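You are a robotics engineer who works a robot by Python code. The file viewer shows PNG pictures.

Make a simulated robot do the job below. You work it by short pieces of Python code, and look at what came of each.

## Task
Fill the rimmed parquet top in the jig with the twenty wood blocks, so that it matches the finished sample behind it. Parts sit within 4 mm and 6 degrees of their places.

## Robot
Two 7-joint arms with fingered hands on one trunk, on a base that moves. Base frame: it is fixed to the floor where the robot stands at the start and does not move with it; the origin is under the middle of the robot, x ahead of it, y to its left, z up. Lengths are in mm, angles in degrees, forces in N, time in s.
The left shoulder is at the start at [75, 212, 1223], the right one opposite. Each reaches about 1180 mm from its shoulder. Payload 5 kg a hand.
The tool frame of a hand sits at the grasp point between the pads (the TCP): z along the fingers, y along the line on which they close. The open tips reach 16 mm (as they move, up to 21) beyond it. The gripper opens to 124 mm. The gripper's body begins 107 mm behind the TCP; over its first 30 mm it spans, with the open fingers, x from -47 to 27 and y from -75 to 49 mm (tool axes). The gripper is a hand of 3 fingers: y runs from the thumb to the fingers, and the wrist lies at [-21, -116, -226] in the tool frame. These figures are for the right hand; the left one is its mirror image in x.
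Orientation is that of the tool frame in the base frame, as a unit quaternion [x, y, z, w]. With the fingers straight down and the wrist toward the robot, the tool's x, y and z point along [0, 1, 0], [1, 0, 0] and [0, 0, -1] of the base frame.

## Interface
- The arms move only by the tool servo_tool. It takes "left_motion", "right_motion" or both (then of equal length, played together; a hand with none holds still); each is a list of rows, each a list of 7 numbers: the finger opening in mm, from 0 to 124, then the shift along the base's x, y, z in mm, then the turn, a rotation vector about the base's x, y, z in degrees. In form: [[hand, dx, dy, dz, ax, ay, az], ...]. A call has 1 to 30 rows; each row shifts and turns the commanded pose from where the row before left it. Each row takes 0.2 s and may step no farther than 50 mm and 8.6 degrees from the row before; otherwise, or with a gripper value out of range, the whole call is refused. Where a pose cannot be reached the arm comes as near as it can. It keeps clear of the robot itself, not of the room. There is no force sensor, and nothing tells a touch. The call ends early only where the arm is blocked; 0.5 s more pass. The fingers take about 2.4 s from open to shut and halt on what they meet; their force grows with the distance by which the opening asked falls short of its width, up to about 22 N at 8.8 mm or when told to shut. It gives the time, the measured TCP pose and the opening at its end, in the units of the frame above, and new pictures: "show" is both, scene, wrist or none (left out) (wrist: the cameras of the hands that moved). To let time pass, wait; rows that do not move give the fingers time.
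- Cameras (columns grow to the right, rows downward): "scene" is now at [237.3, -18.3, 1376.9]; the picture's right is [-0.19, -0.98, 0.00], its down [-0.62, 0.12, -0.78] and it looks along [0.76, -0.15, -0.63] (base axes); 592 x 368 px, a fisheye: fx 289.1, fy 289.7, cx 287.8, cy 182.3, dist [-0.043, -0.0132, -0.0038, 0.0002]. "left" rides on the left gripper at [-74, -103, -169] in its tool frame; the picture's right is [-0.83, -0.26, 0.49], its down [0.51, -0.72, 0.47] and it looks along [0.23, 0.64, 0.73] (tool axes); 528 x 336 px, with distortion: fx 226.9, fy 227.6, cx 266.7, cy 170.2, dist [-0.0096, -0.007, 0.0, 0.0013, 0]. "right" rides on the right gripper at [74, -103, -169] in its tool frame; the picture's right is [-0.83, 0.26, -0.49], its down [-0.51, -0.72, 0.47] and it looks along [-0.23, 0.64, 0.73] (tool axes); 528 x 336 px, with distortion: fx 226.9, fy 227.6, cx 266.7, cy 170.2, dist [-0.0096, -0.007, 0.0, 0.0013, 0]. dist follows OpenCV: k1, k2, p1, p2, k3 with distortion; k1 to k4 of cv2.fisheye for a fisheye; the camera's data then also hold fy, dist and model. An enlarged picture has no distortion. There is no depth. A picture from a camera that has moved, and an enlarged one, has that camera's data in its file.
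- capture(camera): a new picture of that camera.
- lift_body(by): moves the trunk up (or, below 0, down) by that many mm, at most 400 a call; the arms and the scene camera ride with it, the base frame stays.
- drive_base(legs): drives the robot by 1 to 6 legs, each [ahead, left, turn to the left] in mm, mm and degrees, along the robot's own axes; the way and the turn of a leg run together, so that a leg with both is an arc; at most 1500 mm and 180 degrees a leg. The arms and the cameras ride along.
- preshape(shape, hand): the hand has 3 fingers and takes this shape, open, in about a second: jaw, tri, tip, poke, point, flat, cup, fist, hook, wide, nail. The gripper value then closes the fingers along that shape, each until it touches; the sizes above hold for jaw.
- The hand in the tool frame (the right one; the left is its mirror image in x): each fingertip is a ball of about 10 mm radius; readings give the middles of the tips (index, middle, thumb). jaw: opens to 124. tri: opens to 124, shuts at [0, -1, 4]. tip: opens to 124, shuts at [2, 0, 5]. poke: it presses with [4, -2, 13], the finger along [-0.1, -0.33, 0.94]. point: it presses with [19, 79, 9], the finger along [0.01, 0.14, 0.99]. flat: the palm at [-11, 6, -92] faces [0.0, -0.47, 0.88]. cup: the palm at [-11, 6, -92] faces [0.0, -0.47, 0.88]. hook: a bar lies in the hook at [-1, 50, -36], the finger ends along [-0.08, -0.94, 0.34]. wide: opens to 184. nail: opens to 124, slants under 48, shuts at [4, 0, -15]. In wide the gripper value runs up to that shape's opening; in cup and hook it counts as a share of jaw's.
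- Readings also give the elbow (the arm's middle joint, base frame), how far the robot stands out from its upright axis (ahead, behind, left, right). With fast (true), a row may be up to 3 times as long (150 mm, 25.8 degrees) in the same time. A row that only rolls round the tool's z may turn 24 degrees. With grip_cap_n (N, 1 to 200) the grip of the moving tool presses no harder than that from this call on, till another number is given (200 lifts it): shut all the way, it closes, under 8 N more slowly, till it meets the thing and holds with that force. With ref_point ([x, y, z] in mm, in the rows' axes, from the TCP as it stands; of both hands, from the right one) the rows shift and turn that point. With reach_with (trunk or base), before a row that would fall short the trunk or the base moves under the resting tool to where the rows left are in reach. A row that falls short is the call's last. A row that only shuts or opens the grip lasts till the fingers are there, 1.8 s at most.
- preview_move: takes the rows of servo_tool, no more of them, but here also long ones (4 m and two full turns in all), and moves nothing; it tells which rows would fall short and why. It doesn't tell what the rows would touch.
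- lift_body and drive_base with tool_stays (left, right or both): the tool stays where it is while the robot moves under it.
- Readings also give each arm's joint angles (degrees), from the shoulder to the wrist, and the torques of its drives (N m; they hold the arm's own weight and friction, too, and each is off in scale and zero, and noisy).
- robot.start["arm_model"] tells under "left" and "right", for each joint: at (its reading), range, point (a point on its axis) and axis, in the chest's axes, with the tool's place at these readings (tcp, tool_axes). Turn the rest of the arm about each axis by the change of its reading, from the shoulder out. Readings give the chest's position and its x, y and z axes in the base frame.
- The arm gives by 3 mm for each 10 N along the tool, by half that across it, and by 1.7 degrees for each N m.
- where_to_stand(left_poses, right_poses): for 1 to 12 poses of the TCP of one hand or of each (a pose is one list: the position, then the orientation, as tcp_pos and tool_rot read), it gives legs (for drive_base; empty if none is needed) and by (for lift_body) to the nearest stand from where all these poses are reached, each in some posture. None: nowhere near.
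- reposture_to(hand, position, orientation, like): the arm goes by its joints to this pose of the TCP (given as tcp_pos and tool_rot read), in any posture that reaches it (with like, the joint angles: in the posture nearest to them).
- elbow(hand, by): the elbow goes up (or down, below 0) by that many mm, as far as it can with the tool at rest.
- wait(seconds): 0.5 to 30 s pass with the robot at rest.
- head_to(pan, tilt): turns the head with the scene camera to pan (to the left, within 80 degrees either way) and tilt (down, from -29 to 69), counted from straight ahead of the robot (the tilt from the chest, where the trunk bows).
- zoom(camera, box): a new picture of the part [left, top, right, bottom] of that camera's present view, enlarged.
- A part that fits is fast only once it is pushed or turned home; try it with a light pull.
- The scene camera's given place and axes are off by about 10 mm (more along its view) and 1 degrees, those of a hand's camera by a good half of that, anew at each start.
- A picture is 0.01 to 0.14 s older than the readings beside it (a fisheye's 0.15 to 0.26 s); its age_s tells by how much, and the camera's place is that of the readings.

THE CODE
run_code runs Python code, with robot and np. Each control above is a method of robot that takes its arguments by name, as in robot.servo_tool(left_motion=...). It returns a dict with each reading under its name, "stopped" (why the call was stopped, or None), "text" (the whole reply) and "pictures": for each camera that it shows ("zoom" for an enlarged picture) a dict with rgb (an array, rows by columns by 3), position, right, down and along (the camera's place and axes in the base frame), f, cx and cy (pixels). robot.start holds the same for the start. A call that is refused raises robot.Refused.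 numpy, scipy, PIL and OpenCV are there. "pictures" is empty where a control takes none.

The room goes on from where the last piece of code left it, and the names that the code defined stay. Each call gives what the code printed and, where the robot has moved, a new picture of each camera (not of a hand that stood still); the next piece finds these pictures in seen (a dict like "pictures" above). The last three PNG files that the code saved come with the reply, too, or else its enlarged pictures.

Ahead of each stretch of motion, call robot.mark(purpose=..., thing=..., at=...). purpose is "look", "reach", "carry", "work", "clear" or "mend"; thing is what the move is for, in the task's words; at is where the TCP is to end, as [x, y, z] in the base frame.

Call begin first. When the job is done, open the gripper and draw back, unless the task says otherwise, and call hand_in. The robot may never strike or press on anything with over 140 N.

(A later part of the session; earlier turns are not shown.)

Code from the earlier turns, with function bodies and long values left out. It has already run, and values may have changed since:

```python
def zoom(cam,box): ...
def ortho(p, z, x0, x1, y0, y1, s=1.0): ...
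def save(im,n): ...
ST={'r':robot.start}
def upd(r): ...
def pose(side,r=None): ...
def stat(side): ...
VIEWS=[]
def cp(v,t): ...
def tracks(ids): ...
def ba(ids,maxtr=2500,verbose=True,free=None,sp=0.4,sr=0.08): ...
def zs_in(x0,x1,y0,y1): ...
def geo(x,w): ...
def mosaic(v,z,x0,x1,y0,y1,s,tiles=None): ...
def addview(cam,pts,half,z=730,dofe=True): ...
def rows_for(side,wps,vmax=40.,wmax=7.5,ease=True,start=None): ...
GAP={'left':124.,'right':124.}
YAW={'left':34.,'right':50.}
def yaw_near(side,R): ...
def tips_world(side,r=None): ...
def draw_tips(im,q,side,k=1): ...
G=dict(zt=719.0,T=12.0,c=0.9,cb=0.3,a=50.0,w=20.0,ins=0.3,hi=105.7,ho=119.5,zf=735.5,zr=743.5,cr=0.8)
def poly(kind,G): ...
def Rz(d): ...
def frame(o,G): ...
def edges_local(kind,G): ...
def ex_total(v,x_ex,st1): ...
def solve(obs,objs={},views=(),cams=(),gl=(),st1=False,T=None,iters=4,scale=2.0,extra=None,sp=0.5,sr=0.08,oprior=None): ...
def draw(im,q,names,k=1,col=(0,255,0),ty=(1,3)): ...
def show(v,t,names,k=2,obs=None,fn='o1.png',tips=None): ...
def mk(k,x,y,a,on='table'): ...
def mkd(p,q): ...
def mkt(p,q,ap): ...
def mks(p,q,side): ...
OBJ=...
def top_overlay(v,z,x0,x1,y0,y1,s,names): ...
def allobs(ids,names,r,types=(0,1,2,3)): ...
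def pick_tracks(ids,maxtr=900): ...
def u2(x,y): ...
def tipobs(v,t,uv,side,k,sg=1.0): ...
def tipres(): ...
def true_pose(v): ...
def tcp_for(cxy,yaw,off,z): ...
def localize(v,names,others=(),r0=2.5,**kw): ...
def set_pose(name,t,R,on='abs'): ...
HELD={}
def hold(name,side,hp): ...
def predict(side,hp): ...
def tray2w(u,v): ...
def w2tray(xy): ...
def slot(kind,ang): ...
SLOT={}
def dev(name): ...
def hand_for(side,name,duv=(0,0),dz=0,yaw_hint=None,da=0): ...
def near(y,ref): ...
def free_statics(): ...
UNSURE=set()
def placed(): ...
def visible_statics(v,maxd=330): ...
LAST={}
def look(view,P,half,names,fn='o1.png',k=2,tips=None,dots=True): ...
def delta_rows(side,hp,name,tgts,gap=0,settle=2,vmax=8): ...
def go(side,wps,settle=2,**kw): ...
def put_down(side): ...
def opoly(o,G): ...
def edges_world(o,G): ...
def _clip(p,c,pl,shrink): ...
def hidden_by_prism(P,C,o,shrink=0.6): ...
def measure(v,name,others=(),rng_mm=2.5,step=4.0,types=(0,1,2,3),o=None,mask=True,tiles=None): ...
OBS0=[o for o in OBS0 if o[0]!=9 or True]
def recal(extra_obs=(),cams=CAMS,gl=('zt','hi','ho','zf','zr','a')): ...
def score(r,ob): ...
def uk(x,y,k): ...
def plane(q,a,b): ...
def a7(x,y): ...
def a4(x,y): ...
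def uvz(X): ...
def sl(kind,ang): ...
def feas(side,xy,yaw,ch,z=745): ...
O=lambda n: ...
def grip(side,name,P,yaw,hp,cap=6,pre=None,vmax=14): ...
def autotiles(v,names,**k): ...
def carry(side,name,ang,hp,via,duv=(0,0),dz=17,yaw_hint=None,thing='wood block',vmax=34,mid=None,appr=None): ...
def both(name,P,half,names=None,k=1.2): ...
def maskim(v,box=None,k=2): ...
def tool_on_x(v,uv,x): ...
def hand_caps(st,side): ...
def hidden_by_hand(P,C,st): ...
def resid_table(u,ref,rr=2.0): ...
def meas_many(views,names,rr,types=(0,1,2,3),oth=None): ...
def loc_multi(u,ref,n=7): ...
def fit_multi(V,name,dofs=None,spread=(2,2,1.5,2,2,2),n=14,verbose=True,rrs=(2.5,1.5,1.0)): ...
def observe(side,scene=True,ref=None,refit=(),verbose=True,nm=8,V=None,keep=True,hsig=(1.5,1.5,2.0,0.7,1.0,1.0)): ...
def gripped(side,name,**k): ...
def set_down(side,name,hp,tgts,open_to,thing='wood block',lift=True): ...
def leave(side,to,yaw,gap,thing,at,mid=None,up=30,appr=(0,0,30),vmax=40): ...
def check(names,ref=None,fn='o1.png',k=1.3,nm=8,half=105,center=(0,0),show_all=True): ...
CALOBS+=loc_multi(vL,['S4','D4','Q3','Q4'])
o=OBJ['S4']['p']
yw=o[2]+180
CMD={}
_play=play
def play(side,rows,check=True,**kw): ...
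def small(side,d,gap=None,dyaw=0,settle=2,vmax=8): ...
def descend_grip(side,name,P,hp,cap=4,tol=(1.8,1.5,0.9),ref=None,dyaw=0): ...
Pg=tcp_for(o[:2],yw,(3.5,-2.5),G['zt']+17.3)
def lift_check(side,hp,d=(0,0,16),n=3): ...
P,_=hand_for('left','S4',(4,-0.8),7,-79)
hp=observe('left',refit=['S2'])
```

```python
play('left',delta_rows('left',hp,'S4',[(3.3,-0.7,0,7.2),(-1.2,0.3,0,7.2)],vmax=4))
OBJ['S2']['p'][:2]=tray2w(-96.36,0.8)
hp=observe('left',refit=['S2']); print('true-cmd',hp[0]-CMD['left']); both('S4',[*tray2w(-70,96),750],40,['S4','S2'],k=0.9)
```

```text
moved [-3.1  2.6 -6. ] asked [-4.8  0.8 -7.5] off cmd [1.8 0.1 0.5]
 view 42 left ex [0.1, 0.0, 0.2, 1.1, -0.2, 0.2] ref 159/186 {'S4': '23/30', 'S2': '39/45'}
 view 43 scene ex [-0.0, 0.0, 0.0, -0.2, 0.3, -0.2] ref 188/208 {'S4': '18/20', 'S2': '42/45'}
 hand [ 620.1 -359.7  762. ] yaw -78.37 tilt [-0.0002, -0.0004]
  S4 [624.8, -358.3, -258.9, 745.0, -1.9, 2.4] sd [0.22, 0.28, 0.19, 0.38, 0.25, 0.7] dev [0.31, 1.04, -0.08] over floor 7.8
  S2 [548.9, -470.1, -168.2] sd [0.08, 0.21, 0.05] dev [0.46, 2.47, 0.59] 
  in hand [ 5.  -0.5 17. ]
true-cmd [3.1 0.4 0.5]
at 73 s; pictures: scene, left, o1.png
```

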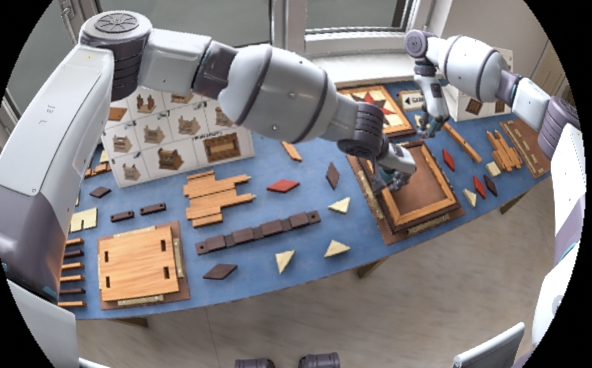

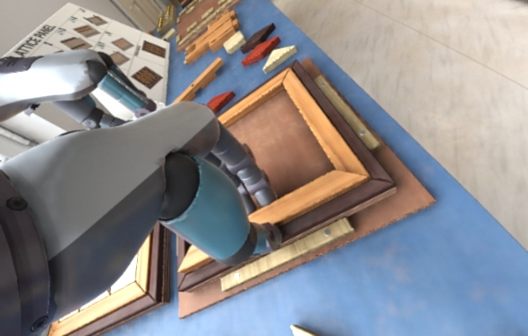

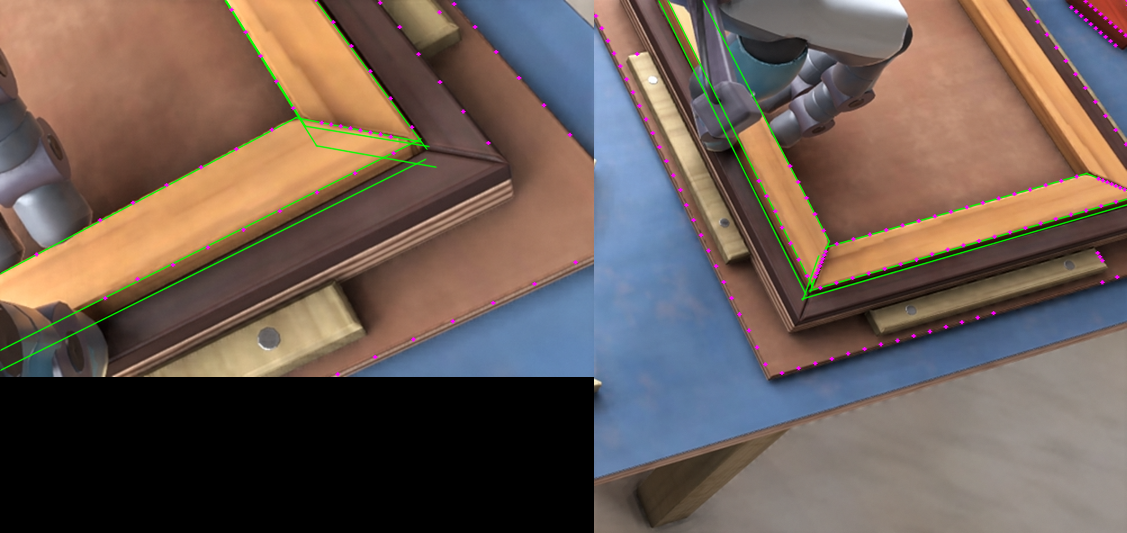

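```python
set_down('left','S4',hp,[(-1.9,0.7,0,8.3)],30,thing='border strip')
small('left',np.array([0,0,28.]),gap=40,vmax=12)
OBJ['S4']['p'][:2]=tray2w(-1.2,96.36+0.5); OBJ['S2']['p'][:2]=tray2w(-96.36+0.3,1.7)
hp=observe('left',refit=['S4','S2','S3']); print('true-cmd',hp[0]-CMD['left']); both('S4',[*tray2w(-50,70),745],60,[],k=0.9)
```

```text
moved [-1.7 -0.5  0.3] asked [-2.1 -0.8  0.5] off cmd [2.2 0.3 0.3]
left p [ 617.1 -360.5  762.2] yaw -78.52 z [0.006, 0.001, -1.0] gap 16.7 jaw tips [[-8.0, 18.6, 4.5], [14.6, 18.1, 5.0], [0.1, -20.1, 3.6]] q [115.9, 6.0, -116.9, 101.3, 58.1, -30.7, 35.8] elb [633.7, 151.4, 1185.2] t 73.4
   moved [ 0.3  1.2 29.5] asked [ 0.  0. 28.] off cmd [-0.3  0.2 -0.5]
 view 44 left ex [0.1, -0.1, 0.0, -0.3, -0.0, 0.7] ref 148/185 {'S4': '16/22', 'S2': '47/53', 'S3': '25/39'}
 view 45 scene ex [-0.0, 0.0, 0.0, -0.3, -0.2, 0.3] ref 168/184 {'S4': '12/15', 'S2': '50/53', 'S3': '57/67'}
 hand [ 614.7 -360.3  790.2] yaw -78.51 tilt [0.004, -0.0002]
  S4 [623.6, -359.8, -259.3] sd [0.33, 0.2, 0.17] dev [-1.2, -0.17, -0.46] 
  S2 [548.1, -471.8, -168.6] sd [0.08, 0.18, 0.05] dev [-0.63, 0.92, 0.17] 
  S3 [662.2, -548.4, -79.2] sd [0.3, 0.11, 0.1] dev [0.05, -0.03, -0.34] 
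true-cmd [-0.2  0.5  0.2]
at 76 s; pictures: scene, left, o1.png
```

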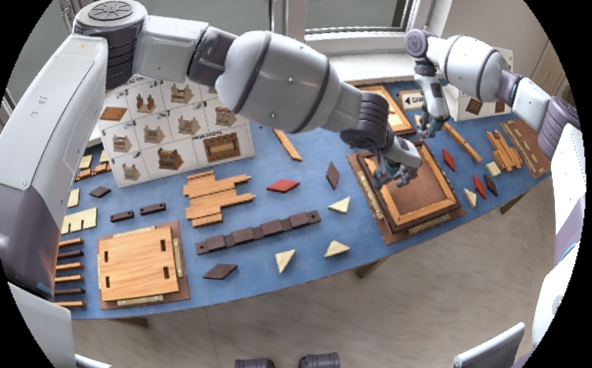

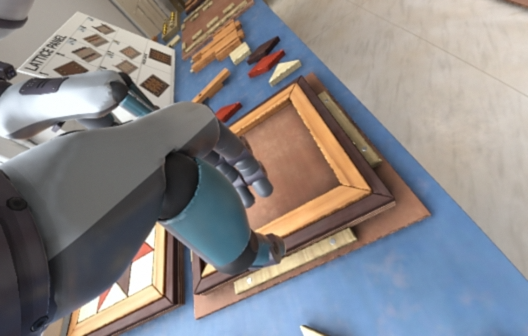

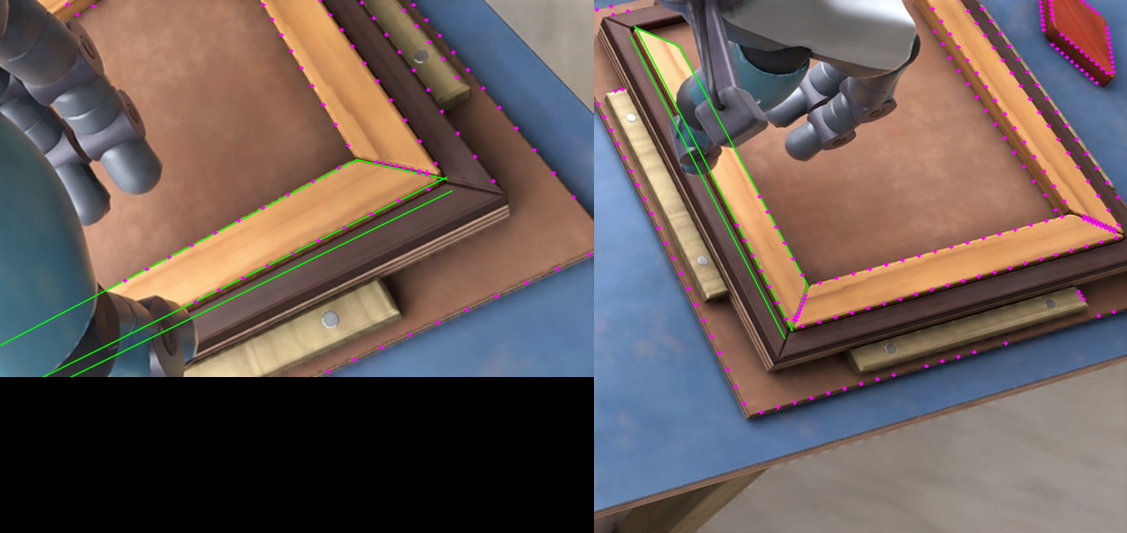

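```python
def play2(L,R_,**kw):
    n=max(len(L),len(R_)); L=L+[[L[-1][0],0,0,0,0,0,0]]*(n-len(L)); R_=R_+[[R_[-1][0],0,0,0,0,0,0]]*(n-len(R_))
    for i in range(0,n,30):
        a=dict(left_motion=L[i:i+30],right_motion=R_[i:i+30]); pv=robot.preview_move(**a)
        if 'every row is in reach' not in pv['text']: print(pv['text']); raise RuntimeError('short')
        p0={s_:pose(s_)[0] for s_ in GAP}; r=upd(robot.servo_tool(**a,**kw))
        if r.get('stopped') or any('short' in k for k in r): print(r['text']); raise RuntimeError('stopped')
        for s_,rows in(('left',L[i:i+30]),('right',R_[i:i+30])):
            CMD[s_]=CMD.get(s_,p0[s_])+np.array(rows)[:,1:4].sum(0); GAP[s_]=rows[-1][0]; YAW[s_]+=sum(x[6] for x in rows); YAW[s_]=yaw_near(s_,pose(s_)[1])
def W(u,v,z): return Rz(11.17)@np.array([u,v,z],float)
def still(side,n,g=None): return [[GAP[side] if g is None else g,0,0,0,0,0,0]]*n
o=OBJ['Q3']['p']; ywL=o[2]-90; PgL=tcp_for(o[:2],ywL,(3,0),G['zt']+17.3)
L=rows_for('left',[(W(560,-380,825),-78,50),(W(610,0,830),-80,64),(W(660,330,825),-86,64),(PgL+[-40,0,55],ywL,64),(PgL+[0,0,28],ywL,64)],start=hp,vmax=45)
o=OBJ['S1']['p']; ywR=o[2]+180; PgR=tcp_for(o[:2],ywR,(-2,-1.5),G['zt']+17.3)
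R_=rows_for('right',[(PgR+[-20,-90,65],125,36),(PgR+[0,-10,45],ywR,36),(PgR+[0,0,24],ywR,36)])
print(len(L),len(R_)); R_=still('right',len(L)-len(R_))+R_
pv=robot.preview_move(left_motion=[np.r_[64,np.array(L)[i:i+2,1:].sum(0)].tolist() for i in range(0,len(L),2)]); print(pv['text'])
```

```text
26 13
every row is in reach
left fingertips at the last pose, as now bent (base frame): [[793.0, 526.0, 759.0], [816.0, 527.0, 759.0], [799.0, 587.0, 760.0]]
at 76 s; pictures: scene
```

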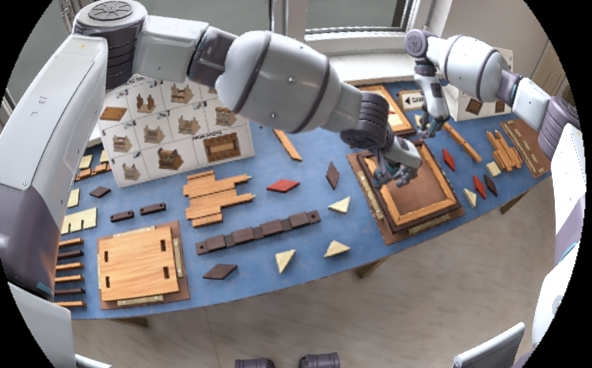

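```python
robot.mark(purpose='mend',thing='border strip that slipped',at=PgR.tolist())
play2(L+still('left',2,64),R_+still('right',2,36)); stat('left'); stat('right')
UNSURE.discard('S1')
hp=observe('right',scene=False,ref=['S1']); print('true-cmd',hp[0]-CMD['right'])
v=LAST['V'][0]; t=zoom('right',[140,130,350,300]); show(v,t,['S1'],k=1.3,obs=LAST['ob']);
```

```text
left p [797.7 557.3 764.6] yaw -88.40 z [-0.002, -0.0, -1.0] gap 62.6 jaw tips [[-9.8, 41.5, 5.3], [15.7, 40.7, 4.8], [0.5, -42.0, 3.0]] q [105.9, 56.4, -106.6, 40.6, 142.3, -81.6, -116.5] elb [436.6, 514.5, 1151.5] t 82.1
right p [ 830.5 -108.4  761.9] yaw 113.07 z [-0.001, 0.004, -1.0] gap 33.0 jaw tips [[9.3, 26.8, 4.4], [-16.9, 26.4, 4.9], [0.1, -28.2, 3.7]] q [99.8, 28.8, -88.4, 72.8, 113.8, -67.2, -79.3] elb [569.5, -489.2, 1083.7] t 82.1
 view 46 right ex [-0.0, 0.0, -0.0, -1.5, 0.3, -0.9] ref 93/100 {}
 hand [ 828.9 -108.2  761. ] yaw 113.06 tilt [-0.0011, 0.0034]
true-cmd [-1.3  1.6  0.3]
at 82 s; pictures: scene, right, left, o1.png
```

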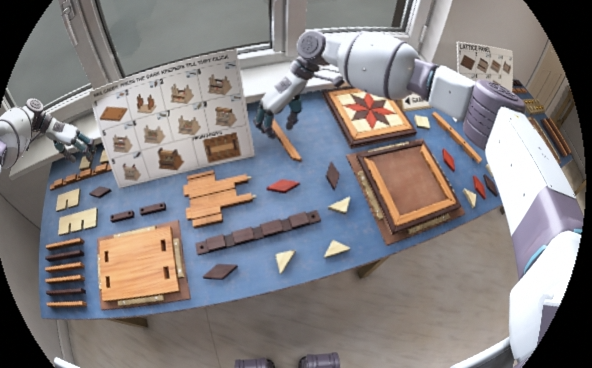

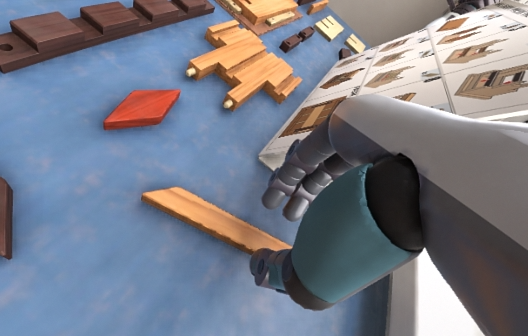

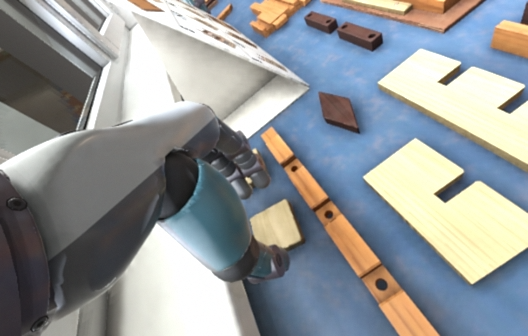

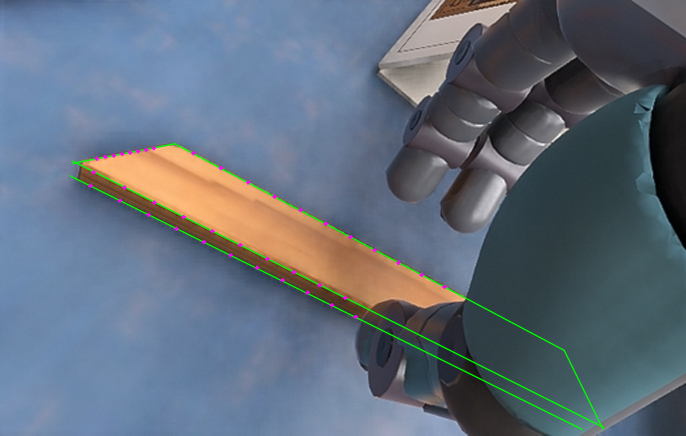

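```python
OBJ['S1_00']=OBJ.pop('S1_0'); UNSURE.discard('S1_0'); UNSURE.add('S1_00')
for L_ in(OBS0,CALOBS): L_[:]=[(o[0],'S1_00',*o[2:]) if o[1]=='S1_0' else o for o in L_]
descend_grip('right','S1',PgR,hp,tol=(3,2,0.9)); hp=gripped('right','S1'); print('true-cmd',hp[0]-CMD['right'])
SLOT['S1']=0; P,_=hand_for('right','S1',(0,0),7,191); robot.mark(purpose='carry',thing='border strip',at=P.tolist())
hp=lift_check('right',hp)
carry('right','S1',0,hp,[(-10,-50,40)],duv=(0,0.5),dz=18,yaw_hint=191,thing='border strip',mid=[((790,-280,800),135)])
hp=observe('right',refit=['S4','S3']); print('true-cmd',hp[0]-CMD['right']); both('S1',[*tray2w(96,-20),750],85,['S1','S3','S4'],k=1.0)
```

```text
moved [  1.8  -2.7 -24.8] asked [  1.3  -1.6 -24.3] off cmd [0.8 0.4 0.8]
 down err [-1.9 -1.1 -0.5] reading z 17.75901035521747 vision z 17.8
right p [ 832.3 -111.   736.8] yaw 113.07 z [-0.001, 0.004, -1.0] gap 18.3 jaw tips [[8.8, 17.7, 5.3], [-16.3, 17.8, 4.9], [0.6, -21.2, 2.1]] q [97.9, 28.1, -88.1, 70.7, 113.1, -66.7, -81.1] elb [566.1, -482.7, 1071.9] t 84.7
   S1 score 28.7/35 [833.05, -111.05, -66.84] sd [0.22, 0.14, 0.16]
   S1 score 10.7/25 [838.08, -110.33, -70.54] sd [0.37, 0.26, 0.3]
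 view 48 ['R1'] 57 ex [-0.0, 0.8, -0.1] hand [ 832.3 -109.9  736.8] in hand [-0.2 -1.4 17.5] angle -179.9
true-cmd [0.8 1.5 0.5]
   moved [-1.   0.9 15.5] asked [ 0.  0. 16.] off cmd [-0.2  1.4 -0. ]
 gap 18.3 -> 17.6
to [ 736.6 -435.2  772.7] 191.1
   moved [ -93.6 -324.7   19.6] asked [ -95.7 -325.3   19.8] off cmd [ 1.9  2.  -0.2]
right p [ 737.7 -434.8  771.9] yaw -168.97 z [0.003, 0.003, -1.0] gap 16.5 jaw tips [[8.8, 17.7, 5.3], [-16.3, 17.8, 4.9], [0.0, -21.4, 3.8]] q [104.8, 47.7, -96.4, 83.4, 98.6, -105.8, -153.7] elb [493.4, -618.9, 1135.4] t 89.4
 view 49 right ex [-0.0, -0.1, 0.0, 1.3, -0.2, 0.3] ref 207/267 {'S1': '34/39', 'S3': '35/43'}
 view 50 scene ex [-0.0, -0.0, 0.0, -0.4, -0.2, -0.6] ref 200/230 {'S1': '33/45', 'S4': '49/53', 'S3': '52/65'}
 hand [ 739.2 -435.1  772. ] yaw -168.92 tilt [0.0045, 0.0031]
  S1 [739.6, -433.2, 11.2, 754.9, 0.0, 0.3] sd [0.16, 0.18, 0.1, 0.23, 0.15, 0.59] dev [2.02, 1.64, 0.06] over floor 17.7
  S4 [623.8, -359.0, -259.0] sd [0.25, 0.13, 0.11] dev [-0.84, 0.51, -0.13] 
  S3 [662.0, -548.3, -79.2] sd [0.21, 0.08, 0.05] dev [-0.11, 0.17, -0.38] 
  in hand [-1.8 -0.6 17.1]
true-cmd [ 3.4  1.7 -0.2]
at 89 s; pictures: scene, right, o1.png
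```

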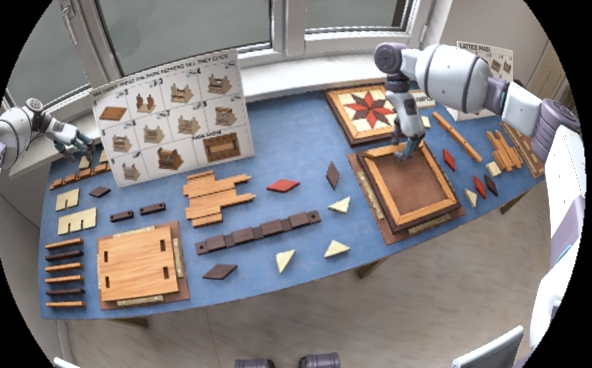

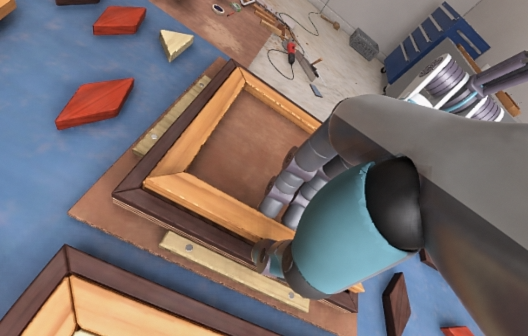

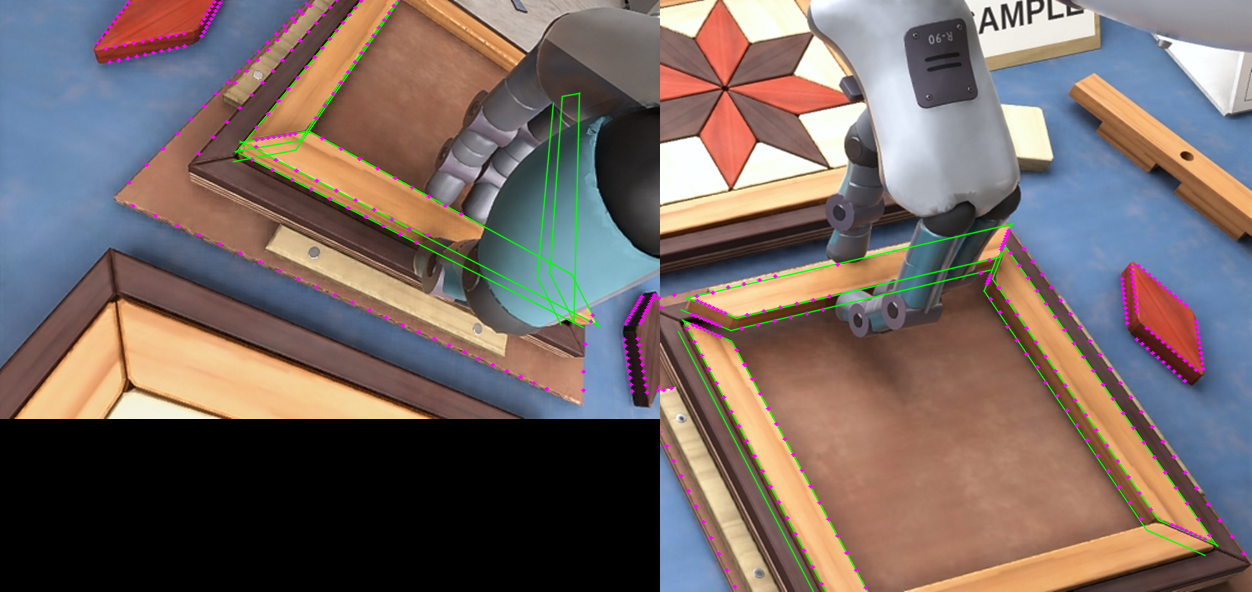

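```python
lib10=r'''
def outline(o,p=None):
    V=poly(o['k'],G); n=len(V); E=np.roll(V,-1,0)-V; E/=np.linalg.norm(E,axis=1)[:,None]; N=np.c_[E[:,1],-E[:,0]]; out=[]
    for i in range(n):
        c=np.linalg.solve(np.array([N[i-1],N[i]]),[N[i-1]@V[i]-G['ins'],N[i]@V[i]-G['ins']]); t=2.4 if E[i-1]@E[i]<-0.3 else 1.6
        out+=[c-t*E[i-1],c+t*E[i]]
    p=o['p'] if p is None else p; return np.array(out)@Rz(p[2])[:2,:2].T+p[:2]
def sep(A,B):
    best=-1e9
    for P,Q in((A,B),(B,A)):
        E=np.roll(P,-1,0)-P; N=np.c_[E[:,1],-E[:,0]]; N/=np.linalg.norm(N,axis=1)[:,None]
        best=max(best,((Q@N.T).min(0)-(P*N).sum(1)).max())
    return best
def gaps(name,d=None,lim=6):
    o=OBJ[name]; p=o['p']
    if d is not None: s=slot(o['k'],SLOT[name]); p=np.r_[tray2w(s[0]+d[0],s[1]+d[1]),p[2]-dev(name)[2]+d[2]]
    A=outline(o,p); out={}
    for n in placed():
        if n!=name and np.linalg.norm(OBJ[n]['p'][:2]-p[:2])<170:
            g=sep(A,outline(OBJ[n]))
            if g<lim: out[n]=g
    g=G['hi']-np.abs(np.array([w2tray(a) for a in A])).max()
    if g<lim: out['rim']=g
    return out
def fg(g): return {k:round(float(x),1) for k,x in g.items()}
from scipy.optimize import minimize
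def best_spot(name,want=2.0,w=0.02):
    def c(d):
        g=np.array(list(gaps(name,d).values())+[9]); return np.log(np.exp(-4*np.r_[g,want]).sum())/4+w*(d[0]**2+d[1]**2+d[2]**2)
    r=minimize(c,np.zeros(3),method='Nelder-Mead',options=dict(xatol=.02,fatol=.002,initial_simplex=np.vstack([np.zeros(3),np.eye(3)*.8])))
    print(' spot',r.x.round(2).tolist(),fg(gaps(name,r.x))); return r.x
'''
open('lib10.py','w').write(lib10); exec(lib10)
d=best_spot('S1')
play('right',delta_rows('right',hp,'S1',[(*d,13.5)]))
hp=observe('right'); print('true-cmd',hp[0]-CMD['right'],fg(gaps('S1'))); both('S1',[*tray2w(96,-20),750],85,['S1'],k=0.8)
```

```text
spot [-0.27, 0.3, 0.0] {'S3': 1.3, 'S4': 1.3, 'rim': 1.2}
   moved [-2.6 -3.4 -4.5] asked [-2.  -1.8 -4.2] off cmd [ 1.3  0.3 -0.5]
 view 51 right ex [0.0, -0.2, 0.0, 0.2, 0.7, -0.2] ref 222/273 {'S1': '34/37'}
 view 52 scene ex [-0.0, -0.0, 0.0, -0.3, -0.0, -0.3] ref 209/239 {'S1': '39/47'}
 hand [ 736.  -437.5  766.8] yaw -169.13 tilt [0.0069, 0.0005]
  S1 [737.2, -435.5, 11.7, 750.3, 0.4, 0.9] sd [0.14, 0.17, 0.1, 0.21, 0.15, 0.61] dev [-0.79, -0.17, 0.57] over floor 13.2
  in hand [-1.7 -1.5 16.5]
true-cmd [ 2.1  1.1 -1.1] {'S3': 1.1, 'S4': 0.5, 'rim': 0.7}
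at 90 s; pictures: scene, right, o1.png
```

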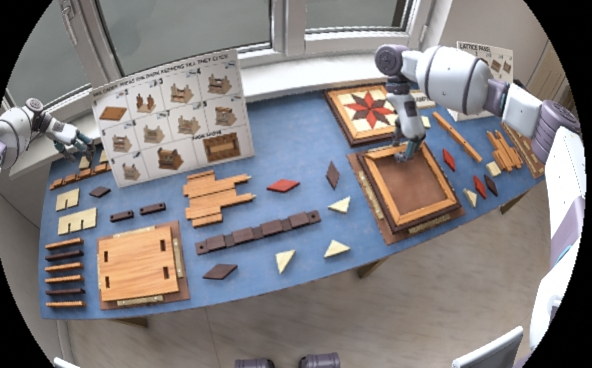

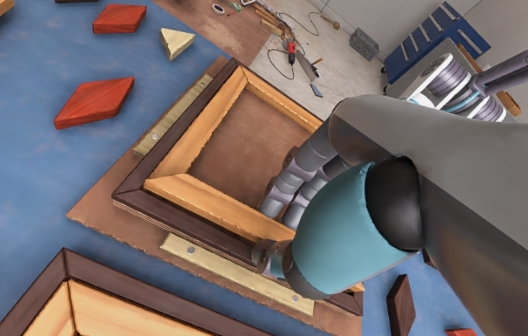

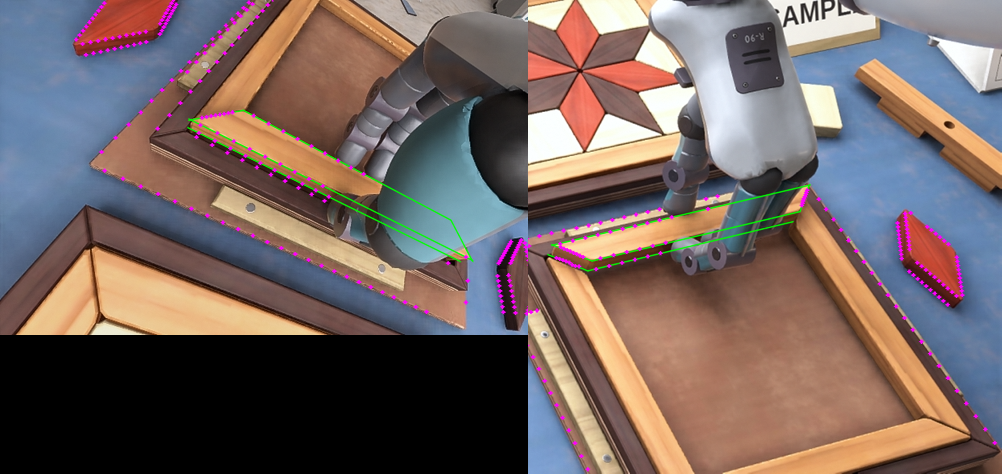

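```python
play('right',delta_rows('right',hp,'S1',[(-0.3,0.1,0.1,10.5),(0.1,0.1,0.1,7.4)],vmax=4))
hp=observe('right',hsig=(1.5,1.5,2,1.5,1.5,1.5)); p=OBJ['S1']['p']; print(fg(gaps('S1')))
def release(side,name,open_to,thing='wood block'):
    robot.mark(purpose='clear',thing=thing,at=(pose(side)[0]+[0,0,25]).tolist())
    play(side,[[float(open_to),0,0,0,0,0,0]]); HELD.pop(side); o=OBJ[name]; o['p'][3:]=0; o['on']='tray'
if p[3]-G['zf']<9.3 and abs(p[4])<1.3:
    release('right','S1',29,'border strip'); small('right',np.array([0,0,28.]),gap=40,vmax=12)
    hp=observe('right',refit=['S1','S3','S4'])
both('S1',[*tray2w(96,-20),750],85,['S1'],k=0.9)
```

```text
moved [ 1.7  1.9 -4.7] asked [ 0.8  0.4 -5.8] off cmd [2.2 1.8 0.5]
 view 53 right ex [-0.0, -0.2, 0.0, 0.5, -0.2, 1.7] ref 218/266 {'S1': '23/25'}
 view 54 scene ex [-0.0, -0.0, 0.0, -0.3, -0.1, -0.3] ref 208/239 {'S1': '39/42'}
 hand [ 737.8 -436.5  764.1] yaw -169.60 tilt [0.0074, -0.0011]
  S1 [738.3, -434.5, 11.4, 745.0, 0.1, 1.7] sd [0.16, 0.19, 0.11, 0.22, 0.16, 0.73] dev [0.48, 0.66, 0.22] over floor 7.8
  in hand [-2.  -0.7 19.2]
{'S3': 2.3, 'S4': 1.3, 'rim': 0.1}
   moved [ 0.  -0.1 27.6] asked [ 0.  0. 28.] off cmd [ 1.9  1.5 -0.4]
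 view 55 right ex [0.0, -0.1, -0.0, 0.5, -0.5, -0.0] ref 208/268 {'S1': '27/30', 'S3': '45/53'}
 view 56 scene ex [-0.0, -0.0, 0.0, -0.6, 0.1, -0.1] ref 226/257 {'S1': '33/38', 'S3': '49/61', 'S4': '48/53'}
 hand [ 737.3 -437.   789.6] yaw -169.62 tilt [0.0035, -0.0008]
  S1 [737.3, -435.2, 11.7] sd [0.1, 0.19, 0.09] dev [-0.61, 0.11, 0.56] 
  S3 [662.1, -548.2, -79.2] sd [0.18, 0.07, 0.05] dev [0.01, 0.17, -0.35] 
  S4 [623.9, -359.0, -258.9] sd [0.25, 0.13, 0.11] dev [-0.76, 0.57, -0.1]
at 93 s; pictures: scene, right, o1.png
```

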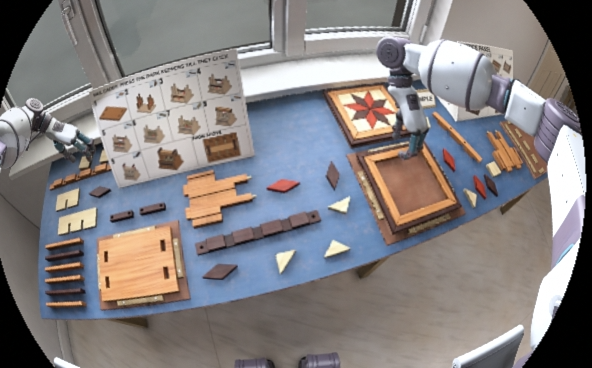

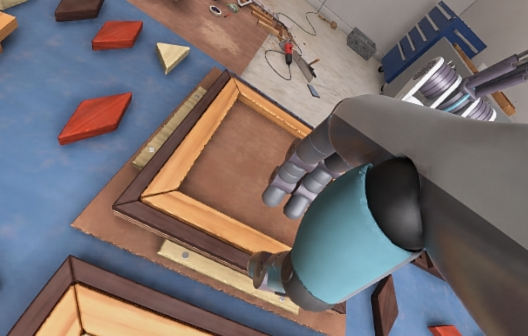

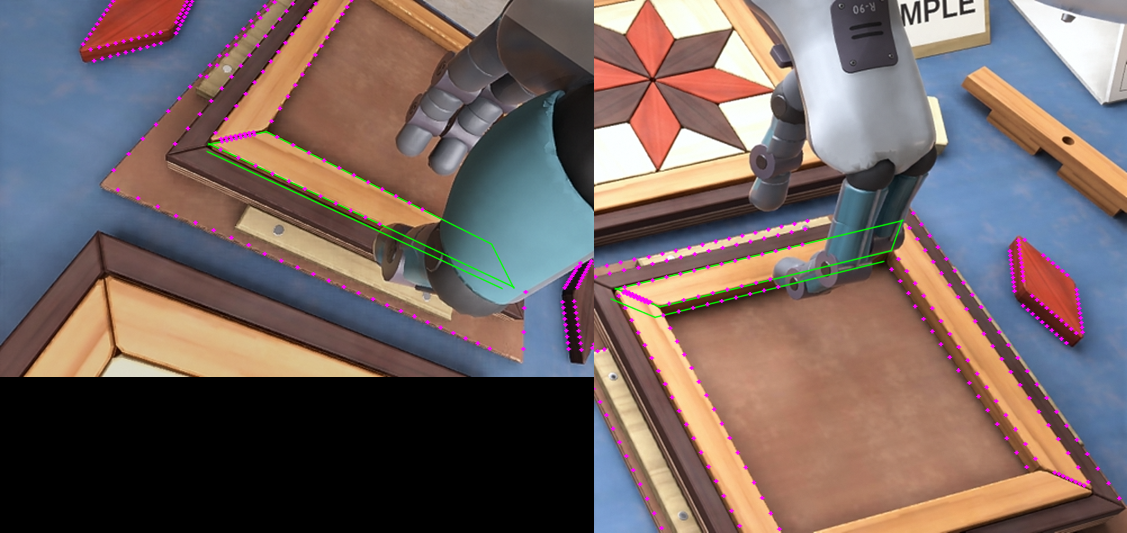

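```python
src=open('lib9.py').read(); i=src.index('def observe(')
osrc=src[i:].replace("hsig=(1.5,1.5,2.0,0.7,1.0,1.0)):","hsig=(1.5,1.5,2.0,0.6,1.5,1.5),nb=None):")
osrc=osrc.replace("    mov=([name] if name else [])+list(refit)\n","""    if nb is None:
        c=name or (refit[0] if len(refit) else None)
        nb=[n for n in placed() if n not in refit and c and sep(outline(OBJ[c]),outline(OBJ[n]))<14] if (ref is None) else []
    mov=([name] if name else [])+list(refit)+list(nb)
""")
osrc=osrc.replace("    obm=[]\n","    for n in nb: PRI[n]=(OBJ[n]['p'].copy(),np.array([.5,.5,.3 if n[0]=='S' else .8,1,2,2]))\n    obm=[]\n")
osrc=osrc.replace("fit_multi(V,n,n=nm,","fit_multi(V,n,n=nm if n not in nb else 2,rrs=(2.5,1.5,1.0) if n not in nb else (1.3,0.9),").replace("spread=(1.5,1.5,1.2,0.7,0.8,0.8))","spread=(1.5,1.5,1.5,0.7,0.8,0.8) if n not in nb else (.6,.6,.4,0,0,0))")
osrc=osrc.replace("autotiles(v,mov,zf=5); autotiles(v,[n for n in ref if n not in FEN],zf=3,maxn=9)","autotiles(v,[n for n in mov if n[0]!='S' or n not in nb],zf=5,maxn=8); autotiles(v,[n for n in ref if n not in FEN]+[n for n in nb if n[0]=='S'],zf=3,maxn=10)")
osrc=osrc.replace("        for n in fr:\n","        print('  nb',{n:dev(n).round(1).tolist() for n in nb})\n        for n in [x for x in fr if x not in nb]:\n")
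osrc=osrc.replace("'tilt',hp[1][:2,2].round(4).tolist())","'tilt',hp[1][:2,2].round(3).tolist(),'true-cmd',hp[0]-CMD[side])")
osrc=osrc.replace("print('  in hand',HELD[side][1])","print('  in hand',HELD[side][1],fg(gaps(name)) if name in SLOT else '')")
open('lib11.py','w').write(osrc); exec(osrc)
o=OBJ['Q1']['p']; ywR=o[2]; PgR=tcp_for(o[:2],ywR,(-3,-1),G['zt']+17.3)
robot.mark(purpose='reach',thing='light square block by the sign',at=PgR.tolist())
go('right',[(hp[0]+[0,-10,22],185,50),([790,-520,825],90,62),(PgR+[-15,5,65],ywR+5,62),(PgR+[0,0,30],ywR,62)],start=hp,wmax=8.2); stat('right')
hpL=observe('left',scene=False,ref=['Q3'])
v=LAST['V'][0]; t=zoom('left',[215,130,335,270]); a=show(v,t,['Q3','Q4'],k=1.3,obs=LAST['ob'],fn=None)
qq=[cp(VIEWS[22],VIEWS[22]['tiles'][0])]; b=ortho(qq[0],731.3,760,860,420,600,4.35); save(np.hstack([a,b[:a.shape[0]]]),'o1.png')
```

```text
moved [ 145.9 -152.8  -24.2] asked [ 144.3 -151.7  -22.9] off cmd [ 3.5  0.3 -1.6]
right p [ 882.4 -589.4  765.6] yaw -11.03 z [-0.004, 0.007, -1.0] gap 61.2 jaw tips [[8.5, 41.2, 6.0], [-15.9, 40.3, 5.3], [-1.4, -41.7, 4.6]] q [102.2, 65.8, -96.6, 86.6, 54.1, -40.4, 52.0] elb [372.4, -710.5, 1157.1] t 99.4
 view 57 left ex [0.0, -0.1, -0.1, 0.0, -0.7, 0.0] ref 85/93 {}
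 hand [798.5 558.1 763.6] yaw -88.45 tilt [-0.0, 0.001] true-cmd [-1.4  0.4 -0.8]
  nb {}
Traceback (most recent call last):
  File "code78", line 21, in <module>
    qq=[cp(VIEWS[22],VIEWS[22]['tiles'][0])]; b=ortho(qq[0],731.3,760,860,420,600,4.35); save(np.hstack([a,b[:a.shape[0]]]),'o1.png')
                                                                                              ~~~~~~~~~^^^^^^^^^^^^^^^^^^^^
ValueError: all the input array dimensions except for the concatenation axis must match exactly, but along dimension 0, the array at index 0 has size 436 and the array at index 1 has size 434
at 99 s; pictures: scene, right, 587_zoom.png, 588_zoom.png, 589_zoom.png
```

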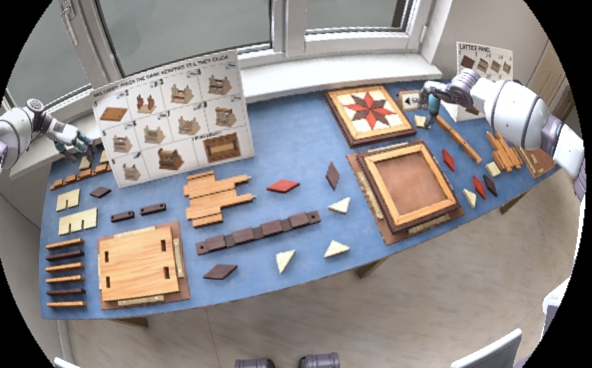

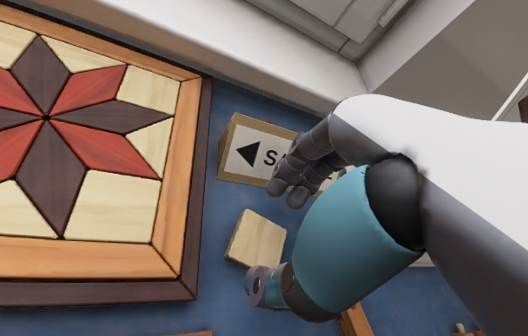

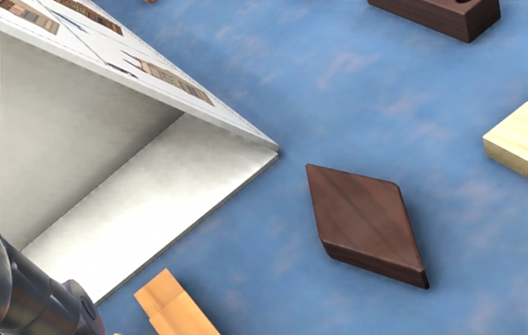

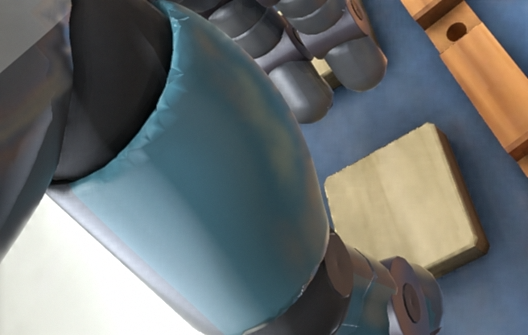

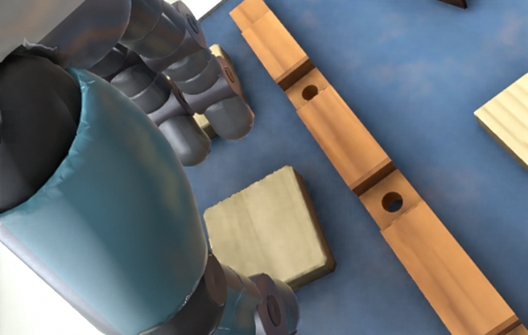

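```python
b=mosaic(VIEWS[2],731.3,760,860,420,600,4); save(b,'o2.png')
o=OBJ['Q3']['p']; PgL=tcp_for(o[:2],o[2]-90,(3,-0.5),G['zt']+17.3)
robot.mark(purpose='reach',thing='light square block',at=PgL.tolist())
descend_grip('left','Q3',PgL,hpL,tol=(3,2.5,0.9)); hp=gripped('left','Q3')
```

```text
moved [  2.3  -1.  -26.9] asked [  1.1  -0.4 -27. ] off cmd [-0.4  0.5 -0.8]
 down err [ 1.   1.2 -0.6] reading z 17.25901035521747 vision z 17.9
left p [801.1 557.6 736.4] yaw -88.40 z [0.0, -0.002, -1.0] gap 44.3 jaw tips [[-9.2, 31.1, 5.6], [15.2, 30.2, 4.6], [0.6, -35.3, 3.6]] q [101.0, 53.7, -101.1, 35.5, 140.1, -82.7, -118.3] elb [445.7, 499.2, 1122.5] t 102.9
   Q3 score 28.3/31 [802.85, 559.22, 2.77] sd [0.1, 0.14, 0.38]
   Q3 score 28.0/32 [799.5, 559.05, 2.91] sd [0.11, 0.13, 0.38]
 view 59 ['D4'] 50 ex [-0.2, -1.0, 0.4] hand [801.  556.4 736.9] in hand [ 1.9 -2.8 17.6] angle 91.1
at 103 s; pictures: scene, left, o2.png, o1.png
```

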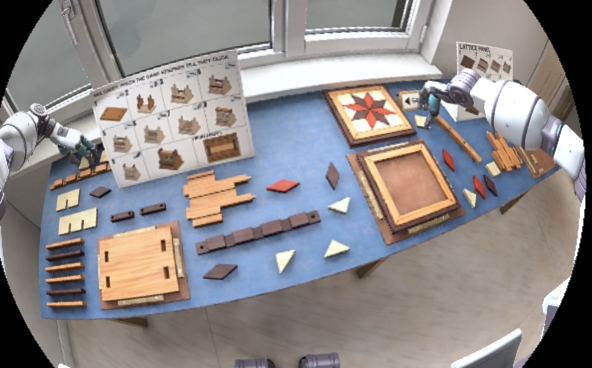

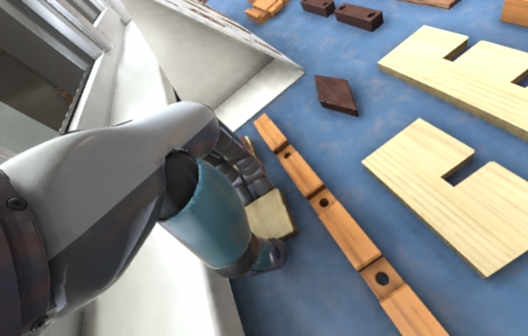

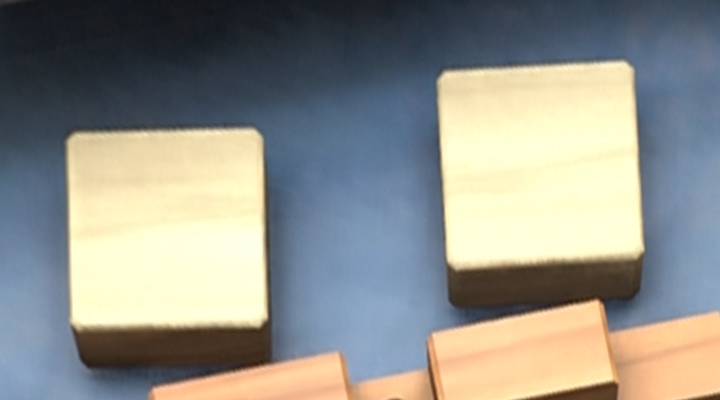

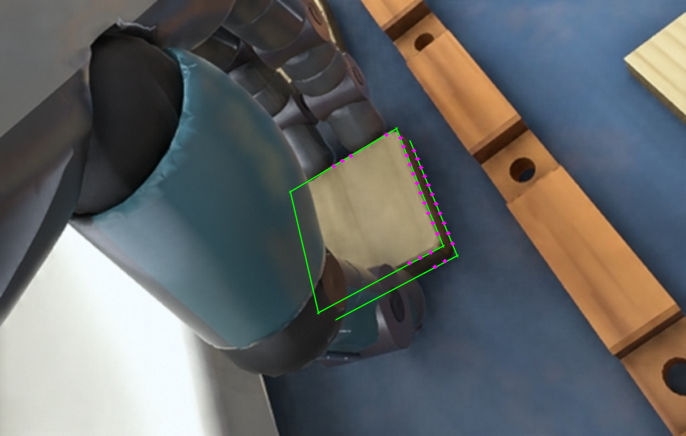

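```python
SLOT['Q3']=45; P,_=hand_for('left','Q3',(0,0),9,-79); robot.mark(purpose='carry',thing='light square block',at=P.tolist())
hp=lift_check('left',hp,d=(-2,0,18))
carry('left','Q3',45,hp,[(-15,-3,25)],duv=(-2,-2),dz=18,yaw_hint=-79,thing='light square block',mid=[(W(660,330,815),-86),(W(615,0,815),-80)],vmax=44)
hp=observe('left'); both('Q3',[*tray2w(60,60),750],45,['Q3','S1','S4'],k=0.9)
```

```text
moved [-3.2 -1.3 19.2] asked [-2.  0. 18.] off cmd [-1.1 -0.9  0.2]
 gap 44.3 -> 44.3
to [ 687.9 -388.4  772.7] -79.9
   moved [-109.8 -944.6   15.7] asked [-111.1 -944.8   17.8] off cmd [ 0.2 -0.7 -2. ]
left p [ 688.1 -388.3  771.3] yaw -80.13 z [-0.0, 0.004, -1.0] gap 44.4 jaw tips [[-9.2, 31.1, 5.6], [15.2, 30.2, 4.6], [0.6, -35.3, 3.6]] q [105.1, 6.3, -101.6, 88.7, 72.1, -40.4, 7.4] elb [618.5, 153.3, 1101.5] t 110.0
 view 60 left ex [0.1, -0.2, 0.1, 0.2, 0.5, 0.4] ref 155/178 {'Q3': '28/33', 'S1': '5/6', 'S4': '40/47'}
 view 61 scene ex [0.0, 0.0, 0.1, -0.2, -1.1, 0.1] ref 221/242 {'Q3': '26/32', 'S1': '20/23', 'S4': '45/50'}
 hand [ 689.  -387.4  771.9] yaw -80.03 tilt [0.002, 0.005] true-cmd [ 1.   0.2 -1.4]
  nb {'S1': [-0.3, -0.2, 0.6], 'S4': [-0.8, 0.6, -0.1]}
  Q3 [689.0, -384.4, 11.6, 753.6, 1.2, 1.5] sd [0.27, 0.32, 0.37, 0.47, 0.53, 0.64] dev [-2.17, -1.07, 0.43] over floor 16.5
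  in hand [ 0.5 -2.8 18.3] {'S1': 2.0, 'S4': 2.4}
at 110 s; pictures: scene, left, o1.png
```

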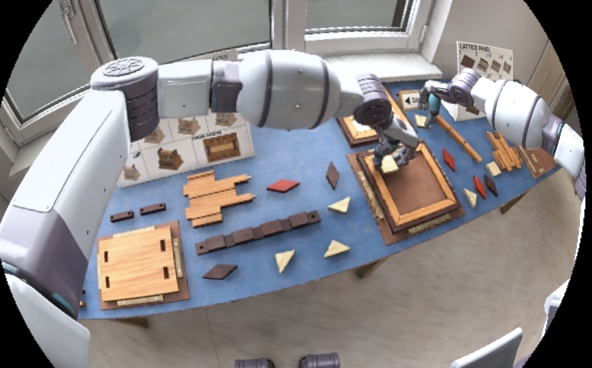

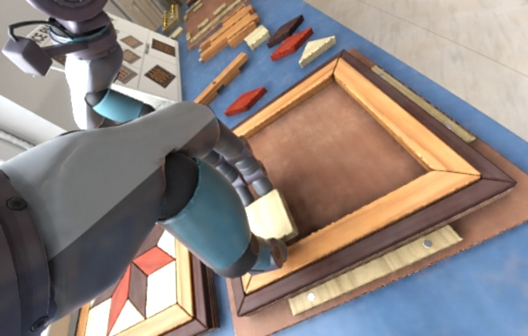

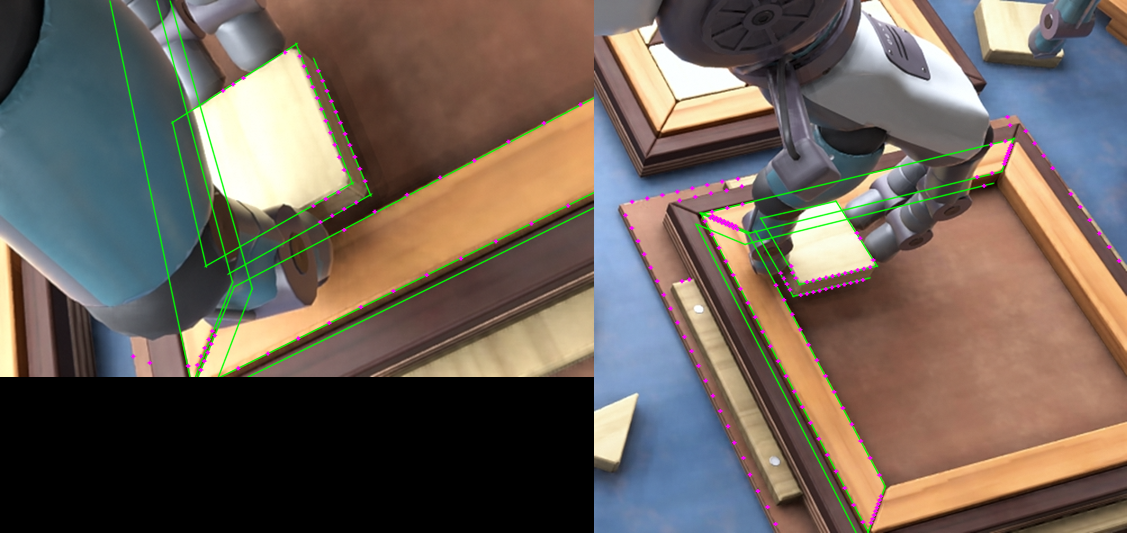

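```python
def place(side,name,hp,tgts,open_to,thing='wood block',look_first=False):
    play(side,delta_rows(side,hp,name,tgts,settle=1,vmax=4))
    release(side,name,open_to,thing); du,dv,da,_=tgts[-1]; s_=slot(OBJ[name]['k'],SLOT[name]); OBJ[name]['p'][2]+=da-dev(name)[2]; OBJ[name]['p'][:2]=tray2w(s_[0]+du*0.5,s_[1]+dv*0.5)
    small(side,np.array([0,0,26.]),gap=open_to+6,vmax=13)
place('left','Q3',hp,[(-1.8,-1.0,0.1,9.3),(2.5,2.2,0.1,9.3)],56,'light square block')
hp=observe('left',refit=['Q3','S1']); print(fg(gaps('Q3'))); both('Q3',[*tray2w(60,60),750],45,['Q3'],k=0.9)
```

```text
moved [ 3.   3.8 -4.4] asked [ 3.9  4.1 -7.2] off cmd [-0.8 -1.   0.8]
   moved [-0.4  0.8 24.1] asked [ 0.  0. 26.] off cmd [-0.4 -1.  -1.5]
 view 62 left ex [0.0, -0.1, 0.1, -0.1, 1.0, 0.4] ref 161/187 {'Q3': '32/39', 'S1': '9/11', 'S4': '40/45'}
 view 63 scene ex [-0.0, -0.0, 0.0, -1.0, 0.5, 0.5] ref 177/195 {'Q3': '37/40', 'S1': '26/28', 'S4': '47/51'}
 hand [ 692.  -383.2  791.1] yaw -80.03 tilt [0.002, 0.004] true-cmd [ 0.1  0.2 -0.9]
  nb {'S4': [-0.7, 0.8, -0.1]}
  Q3 [691.6, -384.1, 13.3] sd [0.12, 0.14, 0.27] dev [0.42, -1.19, 2.08] 
  S1 [738.8, -434.7, 11.2] sd [0.17, 0.29, 0.12] dev [0.98, 0.33, -0.02] 
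{'S1': 0.7, 'S4': 2.0}
at 113 s; pictures: scene, left, o1.png
```

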